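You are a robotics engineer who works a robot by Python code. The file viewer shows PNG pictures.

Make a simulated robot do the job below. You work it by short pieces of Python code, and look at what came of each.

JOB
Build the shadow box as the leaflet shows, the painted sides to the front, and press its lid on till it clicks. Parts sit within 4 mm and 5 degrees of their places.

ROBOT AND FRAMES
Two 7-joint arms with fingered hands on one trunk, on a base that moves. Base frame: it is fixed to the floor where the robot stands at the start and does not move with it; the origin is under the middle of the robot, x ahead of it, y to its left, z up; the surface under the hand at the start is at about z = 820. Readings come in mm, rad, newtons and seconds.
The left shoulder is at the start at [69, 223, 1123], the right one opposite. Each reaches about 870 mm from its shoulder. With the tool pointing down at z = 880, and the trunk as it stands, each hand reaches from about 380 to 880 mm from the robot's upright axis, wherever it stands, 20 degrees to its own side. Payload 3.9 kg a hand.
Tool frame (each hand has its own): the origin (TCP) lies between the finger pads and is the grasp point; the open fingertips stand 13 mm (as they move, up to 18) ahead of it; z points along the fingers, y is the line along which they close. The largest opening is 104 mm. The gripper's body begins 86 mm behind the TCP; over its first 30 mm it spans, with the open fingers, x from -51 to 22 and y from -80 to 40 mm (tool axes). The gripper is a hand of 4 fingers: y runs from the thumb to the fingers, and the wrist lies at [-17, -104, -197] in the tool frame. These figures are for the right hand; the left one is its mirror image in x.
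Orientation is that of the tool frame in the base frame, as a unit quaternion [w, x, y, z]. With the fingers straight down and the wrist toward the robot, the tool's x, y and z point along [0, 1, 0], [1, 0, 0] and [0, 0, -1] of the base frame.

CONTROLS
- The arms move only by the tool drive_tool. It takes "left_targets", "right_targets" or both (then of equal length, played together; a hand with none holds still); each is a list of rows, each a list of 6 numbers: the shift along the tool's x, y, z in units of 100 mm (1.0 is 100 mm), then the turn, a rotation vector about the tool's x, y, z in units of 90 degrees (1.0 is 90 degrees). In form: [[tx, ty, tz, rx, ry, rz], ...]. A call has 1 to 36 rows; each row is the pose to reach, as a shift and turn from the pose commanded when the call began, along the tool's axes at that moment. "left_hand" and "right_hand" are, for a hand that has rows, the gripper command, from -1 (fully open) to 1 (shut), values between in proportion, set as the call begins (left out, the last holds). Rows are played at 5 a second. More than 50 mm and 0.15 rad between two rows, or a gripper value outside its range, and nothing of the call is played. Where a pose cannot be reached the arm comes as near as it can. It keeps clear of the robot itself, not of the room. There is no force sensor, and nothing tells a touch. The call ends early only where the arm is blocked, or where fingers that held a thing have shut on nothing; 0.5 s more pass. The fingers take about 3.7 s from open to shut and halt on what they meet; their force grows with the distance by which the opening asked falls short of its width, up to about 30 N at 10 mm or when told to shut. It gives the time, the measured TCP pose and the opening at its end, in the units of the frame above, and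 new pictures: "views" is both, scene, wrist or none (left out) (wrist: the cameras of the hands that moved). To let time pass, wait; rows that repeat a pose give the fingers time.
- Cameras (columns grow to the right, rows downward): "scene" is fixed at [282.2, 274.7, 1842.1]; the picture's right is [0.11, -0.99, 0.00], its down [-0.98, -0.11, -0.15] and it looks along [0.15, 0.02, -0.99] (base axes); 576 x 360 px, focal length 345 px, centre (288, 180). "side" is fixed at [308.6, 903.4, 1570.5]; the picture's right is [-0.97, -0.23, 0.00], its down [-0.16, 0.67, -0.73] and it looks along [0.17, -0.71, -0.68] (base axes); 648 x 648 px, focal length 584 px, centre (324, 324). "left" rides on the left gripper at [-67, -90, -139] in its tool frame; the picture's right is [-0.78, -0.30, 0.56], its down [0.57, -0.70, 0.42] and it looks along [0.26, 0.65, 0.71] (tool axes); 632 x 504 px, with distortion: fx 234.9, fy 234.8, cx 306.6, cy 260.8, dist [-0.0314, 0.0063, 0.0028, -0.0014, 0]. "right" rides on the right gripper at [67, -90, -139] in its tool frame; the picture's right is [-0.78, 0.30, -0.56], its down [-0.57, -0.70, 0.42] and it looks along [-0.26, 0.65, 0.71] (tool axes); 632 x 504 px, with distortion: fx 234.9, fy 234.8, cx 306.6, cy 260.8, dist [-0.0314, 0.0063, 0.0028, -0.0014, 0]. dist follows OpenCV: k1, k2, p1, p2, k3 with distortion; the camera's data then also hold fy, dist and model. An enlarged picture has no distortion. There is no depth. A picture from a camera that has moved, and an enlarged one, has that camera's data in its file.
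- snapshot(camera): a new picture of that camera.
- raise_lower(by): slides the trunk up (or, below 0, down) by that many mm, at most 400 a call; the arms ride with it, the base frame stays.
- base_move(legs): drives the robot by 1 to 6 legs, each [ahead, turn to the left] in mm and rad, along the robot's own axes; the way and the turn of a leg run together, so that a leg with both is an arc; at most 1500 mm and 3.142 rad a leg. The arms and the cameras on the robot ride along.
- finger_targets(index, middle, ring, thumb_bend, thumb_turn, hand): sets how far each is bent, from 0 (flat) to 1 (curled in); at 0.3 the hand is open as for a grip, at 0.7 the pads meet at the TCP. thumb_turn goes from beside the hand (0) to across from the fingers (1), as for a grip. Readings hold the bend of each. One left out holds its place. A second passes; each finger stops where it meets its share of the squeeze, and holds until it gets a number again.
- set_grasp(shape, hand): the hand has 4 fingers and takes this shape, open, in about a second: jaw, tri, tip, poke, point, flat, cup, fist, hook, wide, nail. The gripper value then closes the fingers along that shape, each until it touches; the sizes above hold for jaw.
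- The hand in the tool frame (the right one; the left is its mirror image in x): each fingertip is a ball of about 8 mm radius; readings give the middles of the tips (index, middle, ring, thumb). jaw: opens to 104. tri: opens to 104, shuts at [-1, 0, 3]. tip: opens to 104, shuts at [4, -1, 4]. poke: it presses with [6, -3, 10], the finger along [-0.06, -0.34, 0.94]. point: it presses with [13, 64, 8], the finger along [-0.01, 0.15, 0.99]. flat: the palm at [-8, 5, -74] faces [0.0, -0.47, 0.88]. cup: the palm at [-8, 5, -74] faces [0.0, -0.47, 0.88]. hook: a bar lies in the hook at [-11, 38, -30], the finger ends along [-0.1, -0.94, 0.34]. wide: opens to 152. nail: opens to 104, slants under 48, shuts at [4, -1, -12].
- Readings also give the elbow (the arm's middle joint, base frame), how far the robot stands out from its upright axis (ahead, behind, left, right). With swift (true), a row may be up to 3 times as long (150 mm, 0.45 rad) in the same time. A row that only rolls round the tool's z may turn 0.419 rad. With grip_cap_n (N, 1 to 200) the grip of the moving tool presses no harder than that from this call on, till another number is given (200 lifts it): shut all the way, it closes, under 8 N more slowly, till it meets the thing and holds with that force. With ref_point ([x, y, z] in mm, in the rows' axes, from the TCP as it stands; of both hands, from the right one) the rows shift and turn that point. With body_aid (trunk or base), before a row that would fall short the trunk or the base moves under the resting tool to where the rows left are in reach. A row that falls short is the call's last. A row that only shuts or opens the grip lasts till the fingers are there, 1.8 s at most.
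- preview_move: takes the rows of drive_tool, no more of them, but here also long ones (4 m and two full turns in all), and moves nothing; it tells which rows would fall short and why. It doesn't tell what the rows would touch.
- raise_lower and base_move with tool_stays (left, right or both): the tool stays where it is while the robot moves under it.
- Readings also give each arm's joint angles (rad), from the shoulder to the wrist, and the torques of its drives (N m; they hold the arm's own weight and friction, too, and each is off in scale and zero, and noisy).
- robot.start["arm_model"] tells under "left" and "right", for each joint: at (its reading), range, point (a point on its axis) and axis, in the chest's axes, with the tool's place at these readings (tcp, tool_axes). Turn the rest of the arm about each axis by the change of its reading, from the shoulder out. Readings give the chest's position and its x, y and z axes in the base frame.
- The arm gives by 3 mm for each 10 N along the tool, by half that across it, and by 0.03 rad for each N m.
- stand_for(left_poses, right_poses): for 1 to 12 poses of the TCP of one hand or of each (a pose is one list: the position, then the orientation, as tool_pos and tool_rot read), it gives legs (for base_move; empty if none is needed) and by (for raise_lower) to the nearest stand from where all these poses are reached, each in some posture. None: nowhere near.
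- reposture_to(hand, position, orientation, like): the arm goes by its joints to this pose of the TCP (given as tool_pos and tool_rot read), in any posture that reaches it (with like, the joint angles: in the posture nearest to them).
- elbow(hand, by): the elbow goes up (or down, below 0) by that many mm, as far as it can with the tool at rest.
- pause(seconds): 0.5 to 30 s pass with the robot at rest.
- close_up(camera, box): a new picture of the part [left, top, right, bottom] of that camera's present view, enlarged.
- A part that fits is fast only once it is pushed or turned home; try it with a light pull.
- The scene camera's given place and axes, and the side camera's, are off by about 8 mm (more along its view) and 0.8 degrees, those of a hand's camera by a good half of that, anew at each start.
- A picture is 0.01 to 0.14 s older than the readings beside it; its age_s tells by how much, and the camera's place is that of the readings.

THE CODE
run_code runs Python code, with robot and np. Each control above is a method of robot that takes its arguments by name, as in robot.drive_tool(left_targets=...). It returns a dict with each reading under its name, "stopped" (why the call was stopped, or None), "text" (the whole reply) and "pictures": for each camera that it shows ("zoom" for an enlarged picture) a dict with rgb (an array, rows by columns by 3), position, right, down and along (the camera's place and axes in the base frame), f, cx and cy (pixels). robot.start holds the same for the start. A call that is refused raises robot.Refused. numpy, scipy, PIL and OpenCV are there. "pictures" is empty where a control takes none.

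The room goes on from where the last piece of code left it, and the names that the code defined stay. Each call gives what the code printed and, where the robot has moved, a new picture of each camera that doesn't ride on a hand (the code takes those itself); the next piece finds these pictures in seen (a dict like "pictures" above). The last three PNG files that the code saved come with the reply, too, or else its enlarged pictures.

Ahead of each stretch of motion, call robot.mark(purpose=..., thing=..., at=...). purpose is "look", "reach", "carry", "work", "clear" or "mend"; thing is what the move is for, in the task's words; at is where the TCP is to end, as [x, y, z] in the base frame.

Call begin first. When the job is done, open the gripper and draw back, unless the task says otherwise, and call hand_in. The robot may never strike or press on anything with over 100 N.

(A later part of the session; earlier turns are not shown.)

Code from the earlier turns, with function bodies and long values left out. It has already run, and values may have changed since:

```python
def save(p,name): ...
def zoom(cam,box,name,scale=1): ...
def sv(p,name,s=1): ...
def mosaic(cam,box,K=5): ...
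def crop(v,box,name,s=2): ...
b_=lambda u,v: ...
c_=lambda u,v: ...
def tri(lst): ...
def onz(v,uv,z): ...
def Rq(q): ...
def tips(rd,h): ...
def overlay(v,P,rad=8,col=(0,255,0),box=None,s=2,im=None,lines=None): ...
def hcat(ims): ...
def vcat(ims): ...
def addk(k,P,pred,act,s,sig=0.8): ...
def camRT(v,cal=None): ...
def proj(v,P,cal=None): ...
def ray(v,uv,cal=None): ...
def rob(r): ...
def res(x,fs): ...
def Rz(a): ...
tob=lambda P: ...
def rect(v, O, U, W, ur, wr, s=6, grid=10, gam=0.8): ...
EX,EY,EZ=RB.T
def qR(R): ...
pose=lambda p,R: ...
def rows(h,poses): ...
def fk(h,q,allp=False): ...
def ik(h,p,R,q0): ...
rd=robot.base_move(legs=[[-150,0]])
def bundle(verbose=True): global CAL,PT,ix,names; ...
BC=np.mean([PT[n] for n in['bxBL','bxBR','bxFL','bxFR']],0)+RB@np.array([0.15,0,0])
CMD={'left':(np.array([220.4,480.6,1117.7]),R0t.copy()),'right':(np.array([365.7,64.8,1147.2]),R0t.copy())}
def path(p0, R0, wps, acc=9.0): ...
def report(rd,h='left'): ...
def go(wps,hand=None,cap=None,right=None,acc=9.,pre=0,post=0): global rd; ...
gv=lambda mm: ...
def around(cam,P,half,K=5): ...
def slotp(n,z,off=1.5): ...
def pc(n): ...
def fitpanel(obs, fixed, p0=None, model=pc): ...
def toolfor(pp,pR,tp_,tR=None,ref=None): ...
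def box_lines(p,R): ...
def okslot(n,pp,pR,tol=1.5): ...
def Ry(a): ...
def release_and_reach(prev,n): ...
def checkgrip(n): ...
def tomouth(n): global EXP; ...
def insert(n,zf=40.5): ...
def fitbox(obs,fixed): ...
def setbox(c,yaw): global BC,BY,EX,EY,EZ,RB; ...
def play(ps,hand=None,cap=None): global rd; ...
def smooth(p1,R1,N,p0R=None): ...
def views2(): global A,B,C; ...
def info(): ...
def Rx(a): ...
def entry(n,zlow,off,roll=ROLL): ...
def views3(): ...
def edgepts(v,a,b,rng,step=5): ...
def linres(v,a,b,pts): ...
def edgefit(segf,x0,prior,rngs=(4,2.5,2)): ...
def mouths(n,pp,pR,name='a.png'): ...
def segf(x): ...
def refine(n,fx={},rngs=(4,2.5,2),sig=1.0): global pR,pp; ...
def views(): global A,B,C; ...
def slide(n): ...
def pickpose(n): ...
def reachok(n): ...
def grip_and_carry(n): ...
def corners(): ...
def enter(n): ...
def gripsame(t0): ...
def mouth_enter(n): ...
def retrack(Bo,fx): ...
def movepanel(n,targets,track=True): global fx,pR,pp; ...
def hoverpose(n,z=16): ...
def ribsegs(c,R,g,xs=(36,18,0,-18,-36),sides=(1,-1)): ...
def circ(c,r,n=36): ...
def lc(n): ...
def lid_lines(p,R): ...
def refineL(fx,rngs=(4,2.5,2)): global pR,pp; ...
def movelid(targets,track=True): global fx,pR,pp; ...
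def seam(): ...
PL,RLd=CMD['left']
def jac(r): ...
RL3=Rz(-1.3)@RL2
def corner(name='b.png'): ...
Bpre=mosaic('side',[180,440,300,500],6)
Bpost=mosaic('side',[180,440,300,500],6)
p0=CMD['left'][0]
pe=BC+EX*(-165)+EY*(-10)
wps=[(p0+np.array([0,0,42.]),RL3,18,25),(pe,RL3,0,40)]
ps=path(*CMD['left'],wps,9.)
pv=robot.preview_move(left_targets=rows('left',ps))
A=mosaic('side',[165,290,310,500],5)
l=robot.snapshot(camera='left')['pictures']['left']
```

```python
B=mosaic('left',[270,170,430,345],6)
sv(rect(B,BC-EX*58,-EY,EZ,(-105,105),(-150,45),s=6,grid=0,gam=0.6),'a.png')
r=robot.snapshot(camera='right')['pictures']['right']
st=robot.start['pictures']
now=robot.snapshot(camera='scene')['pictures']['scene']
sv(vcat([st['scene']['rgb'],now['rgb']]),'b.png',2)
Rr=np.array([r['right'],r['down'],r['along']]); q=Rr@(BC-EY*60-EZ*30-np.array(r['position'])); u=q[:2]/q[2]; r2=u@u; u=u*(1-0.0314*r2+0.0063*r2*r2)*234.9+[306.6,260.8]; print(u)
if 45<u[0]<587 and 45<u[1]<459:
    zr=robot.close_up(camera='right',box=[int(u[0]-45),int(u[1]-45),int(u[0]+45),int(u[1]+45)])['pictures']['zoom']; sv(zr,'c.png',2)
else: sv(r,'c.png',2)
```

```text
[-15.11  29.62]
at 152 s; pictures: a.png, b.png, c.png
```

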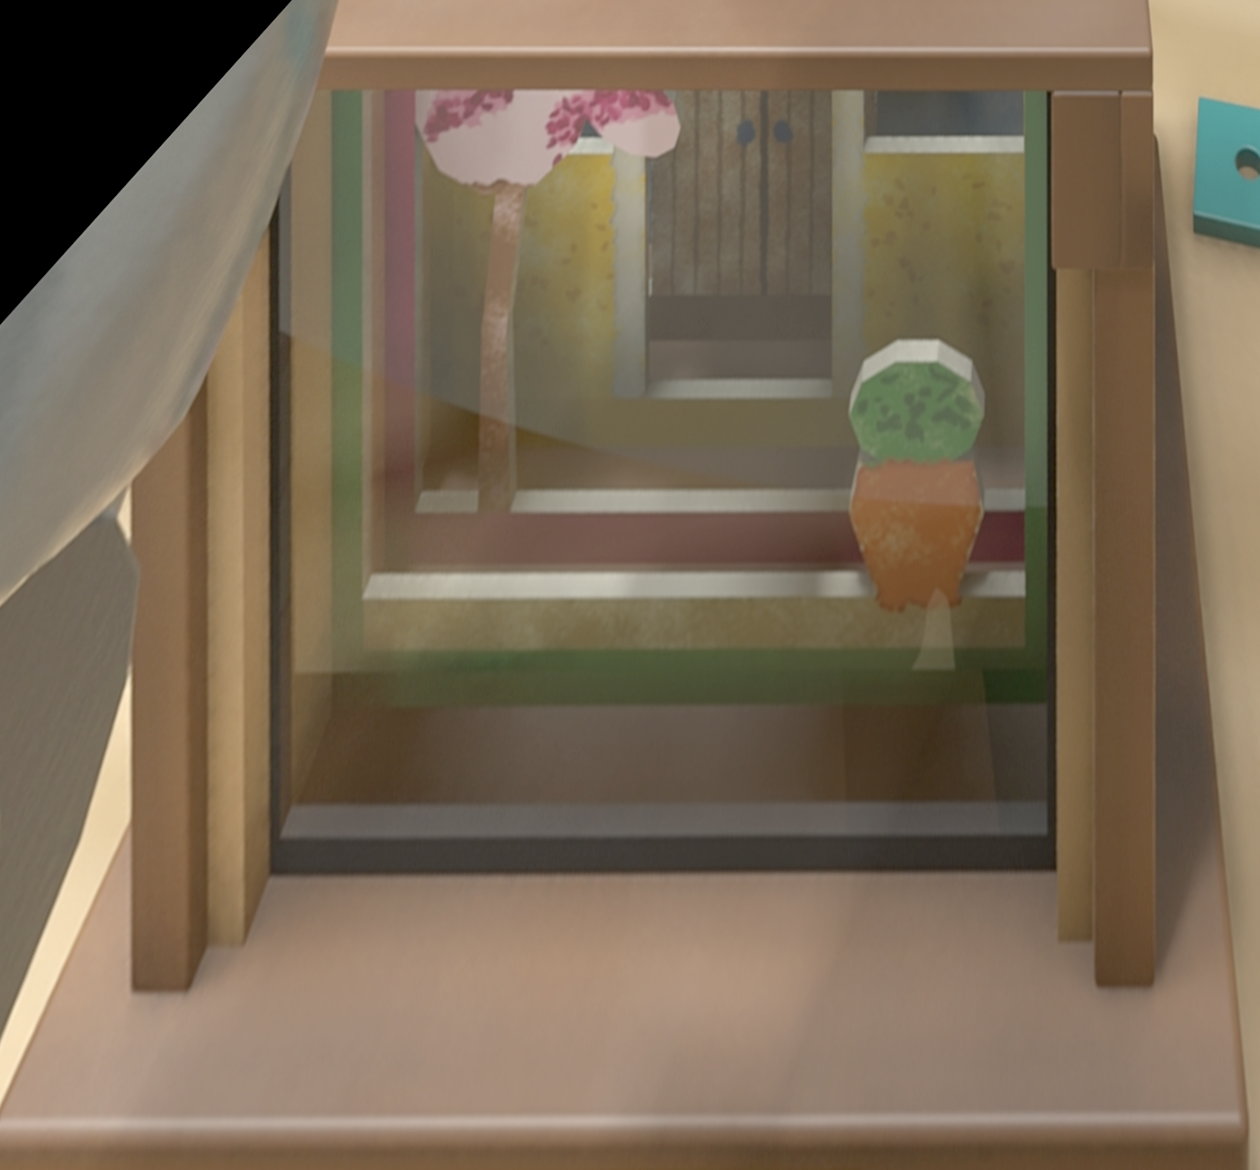

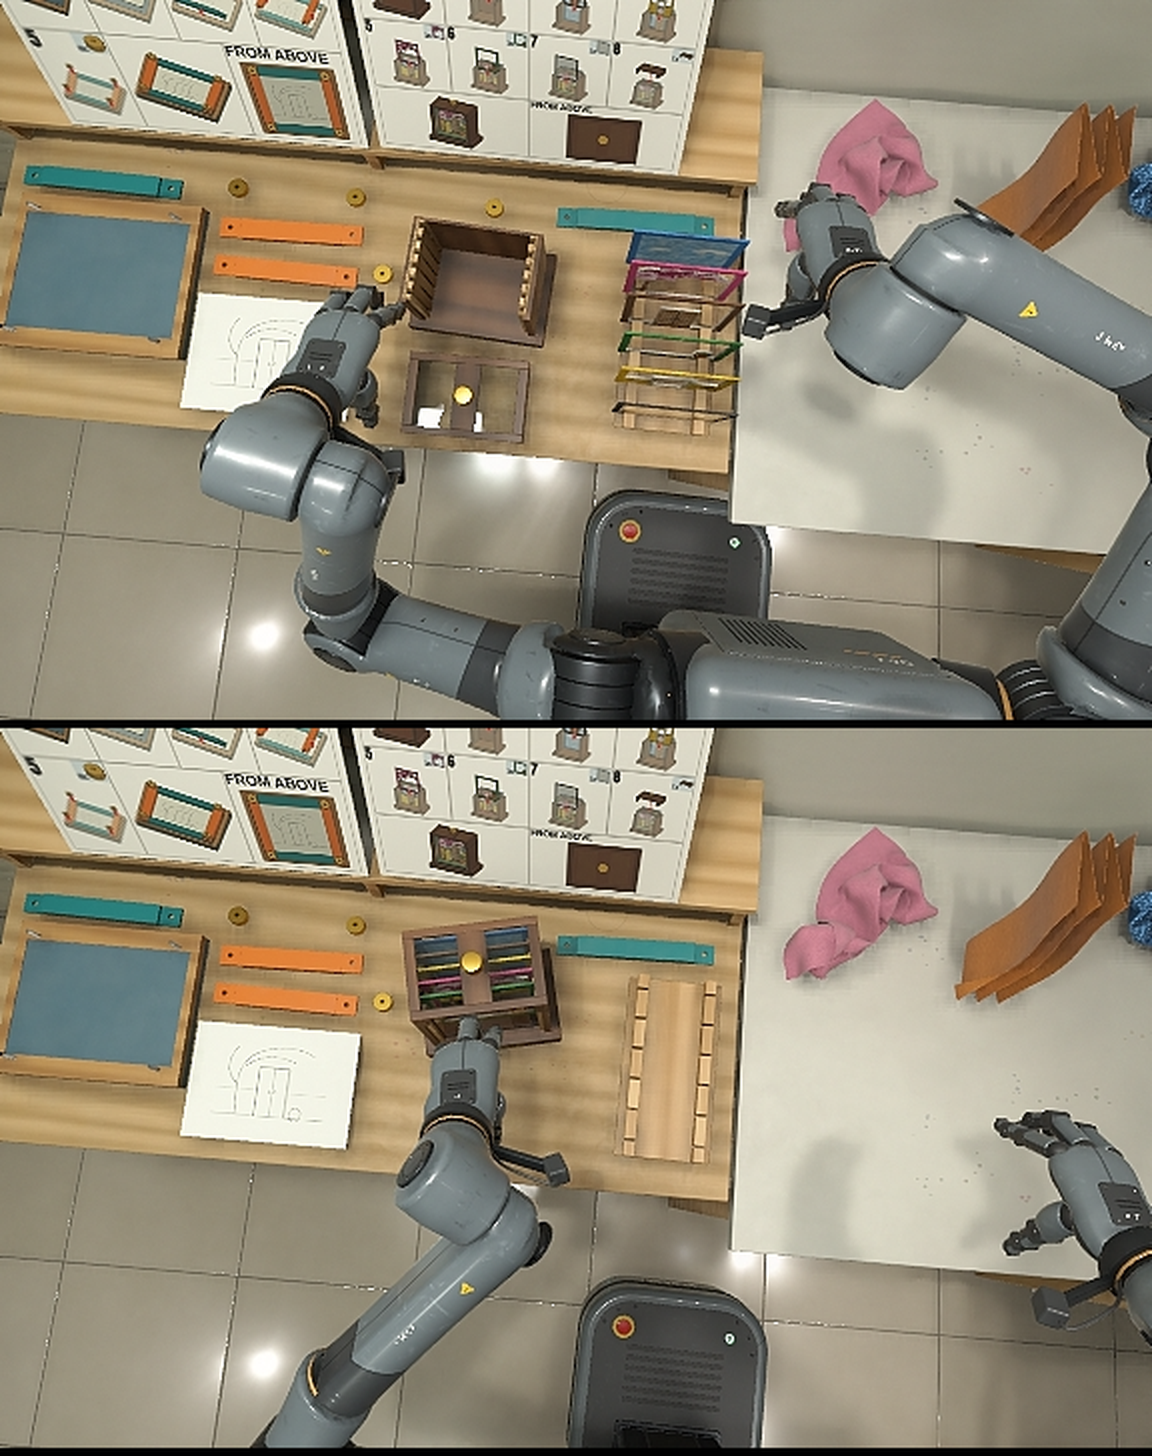

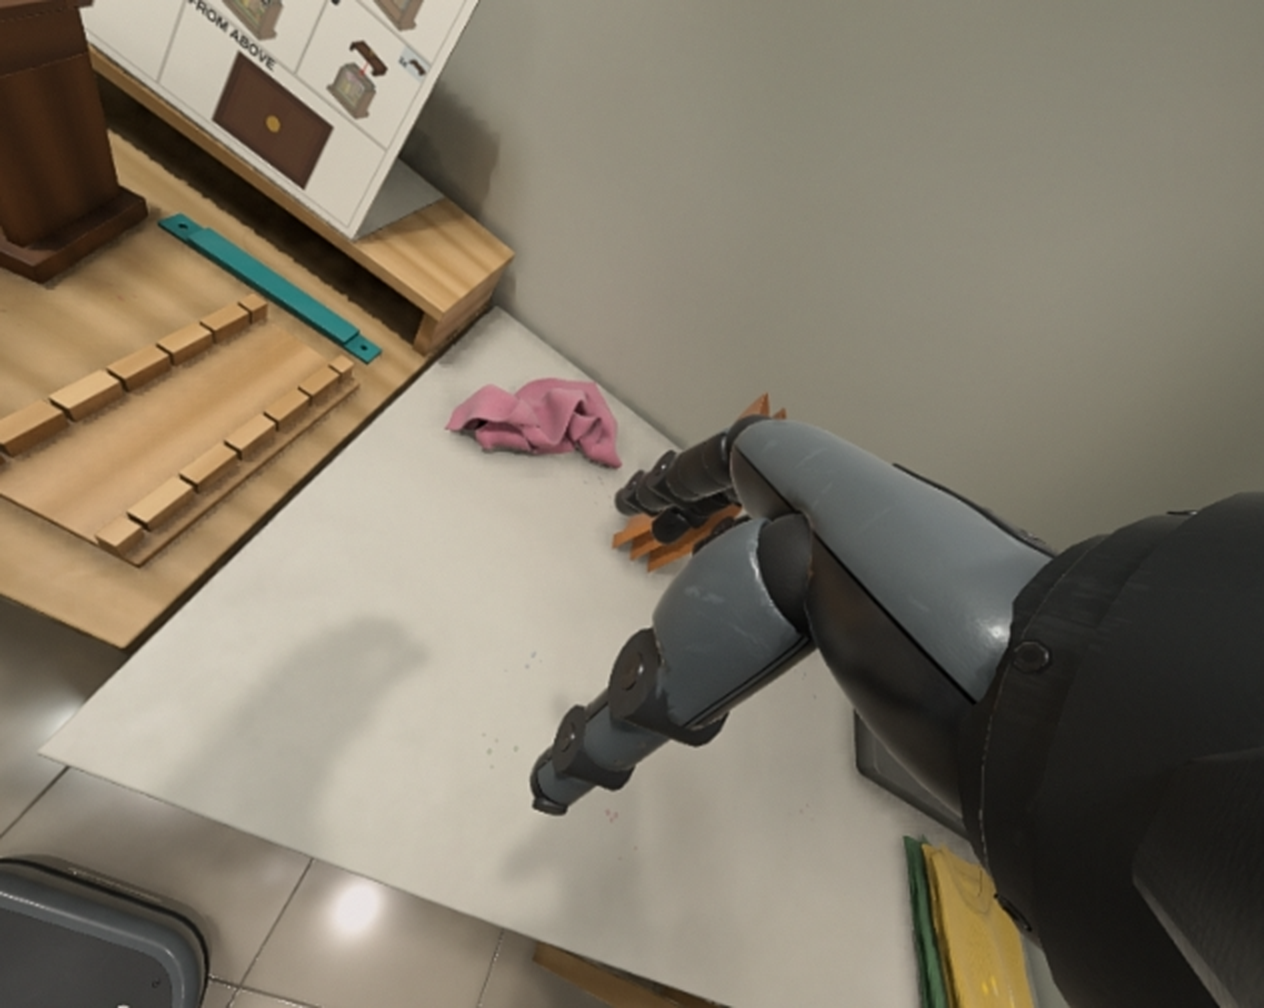

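Request:
hand_in()

```text
Handed in.
```

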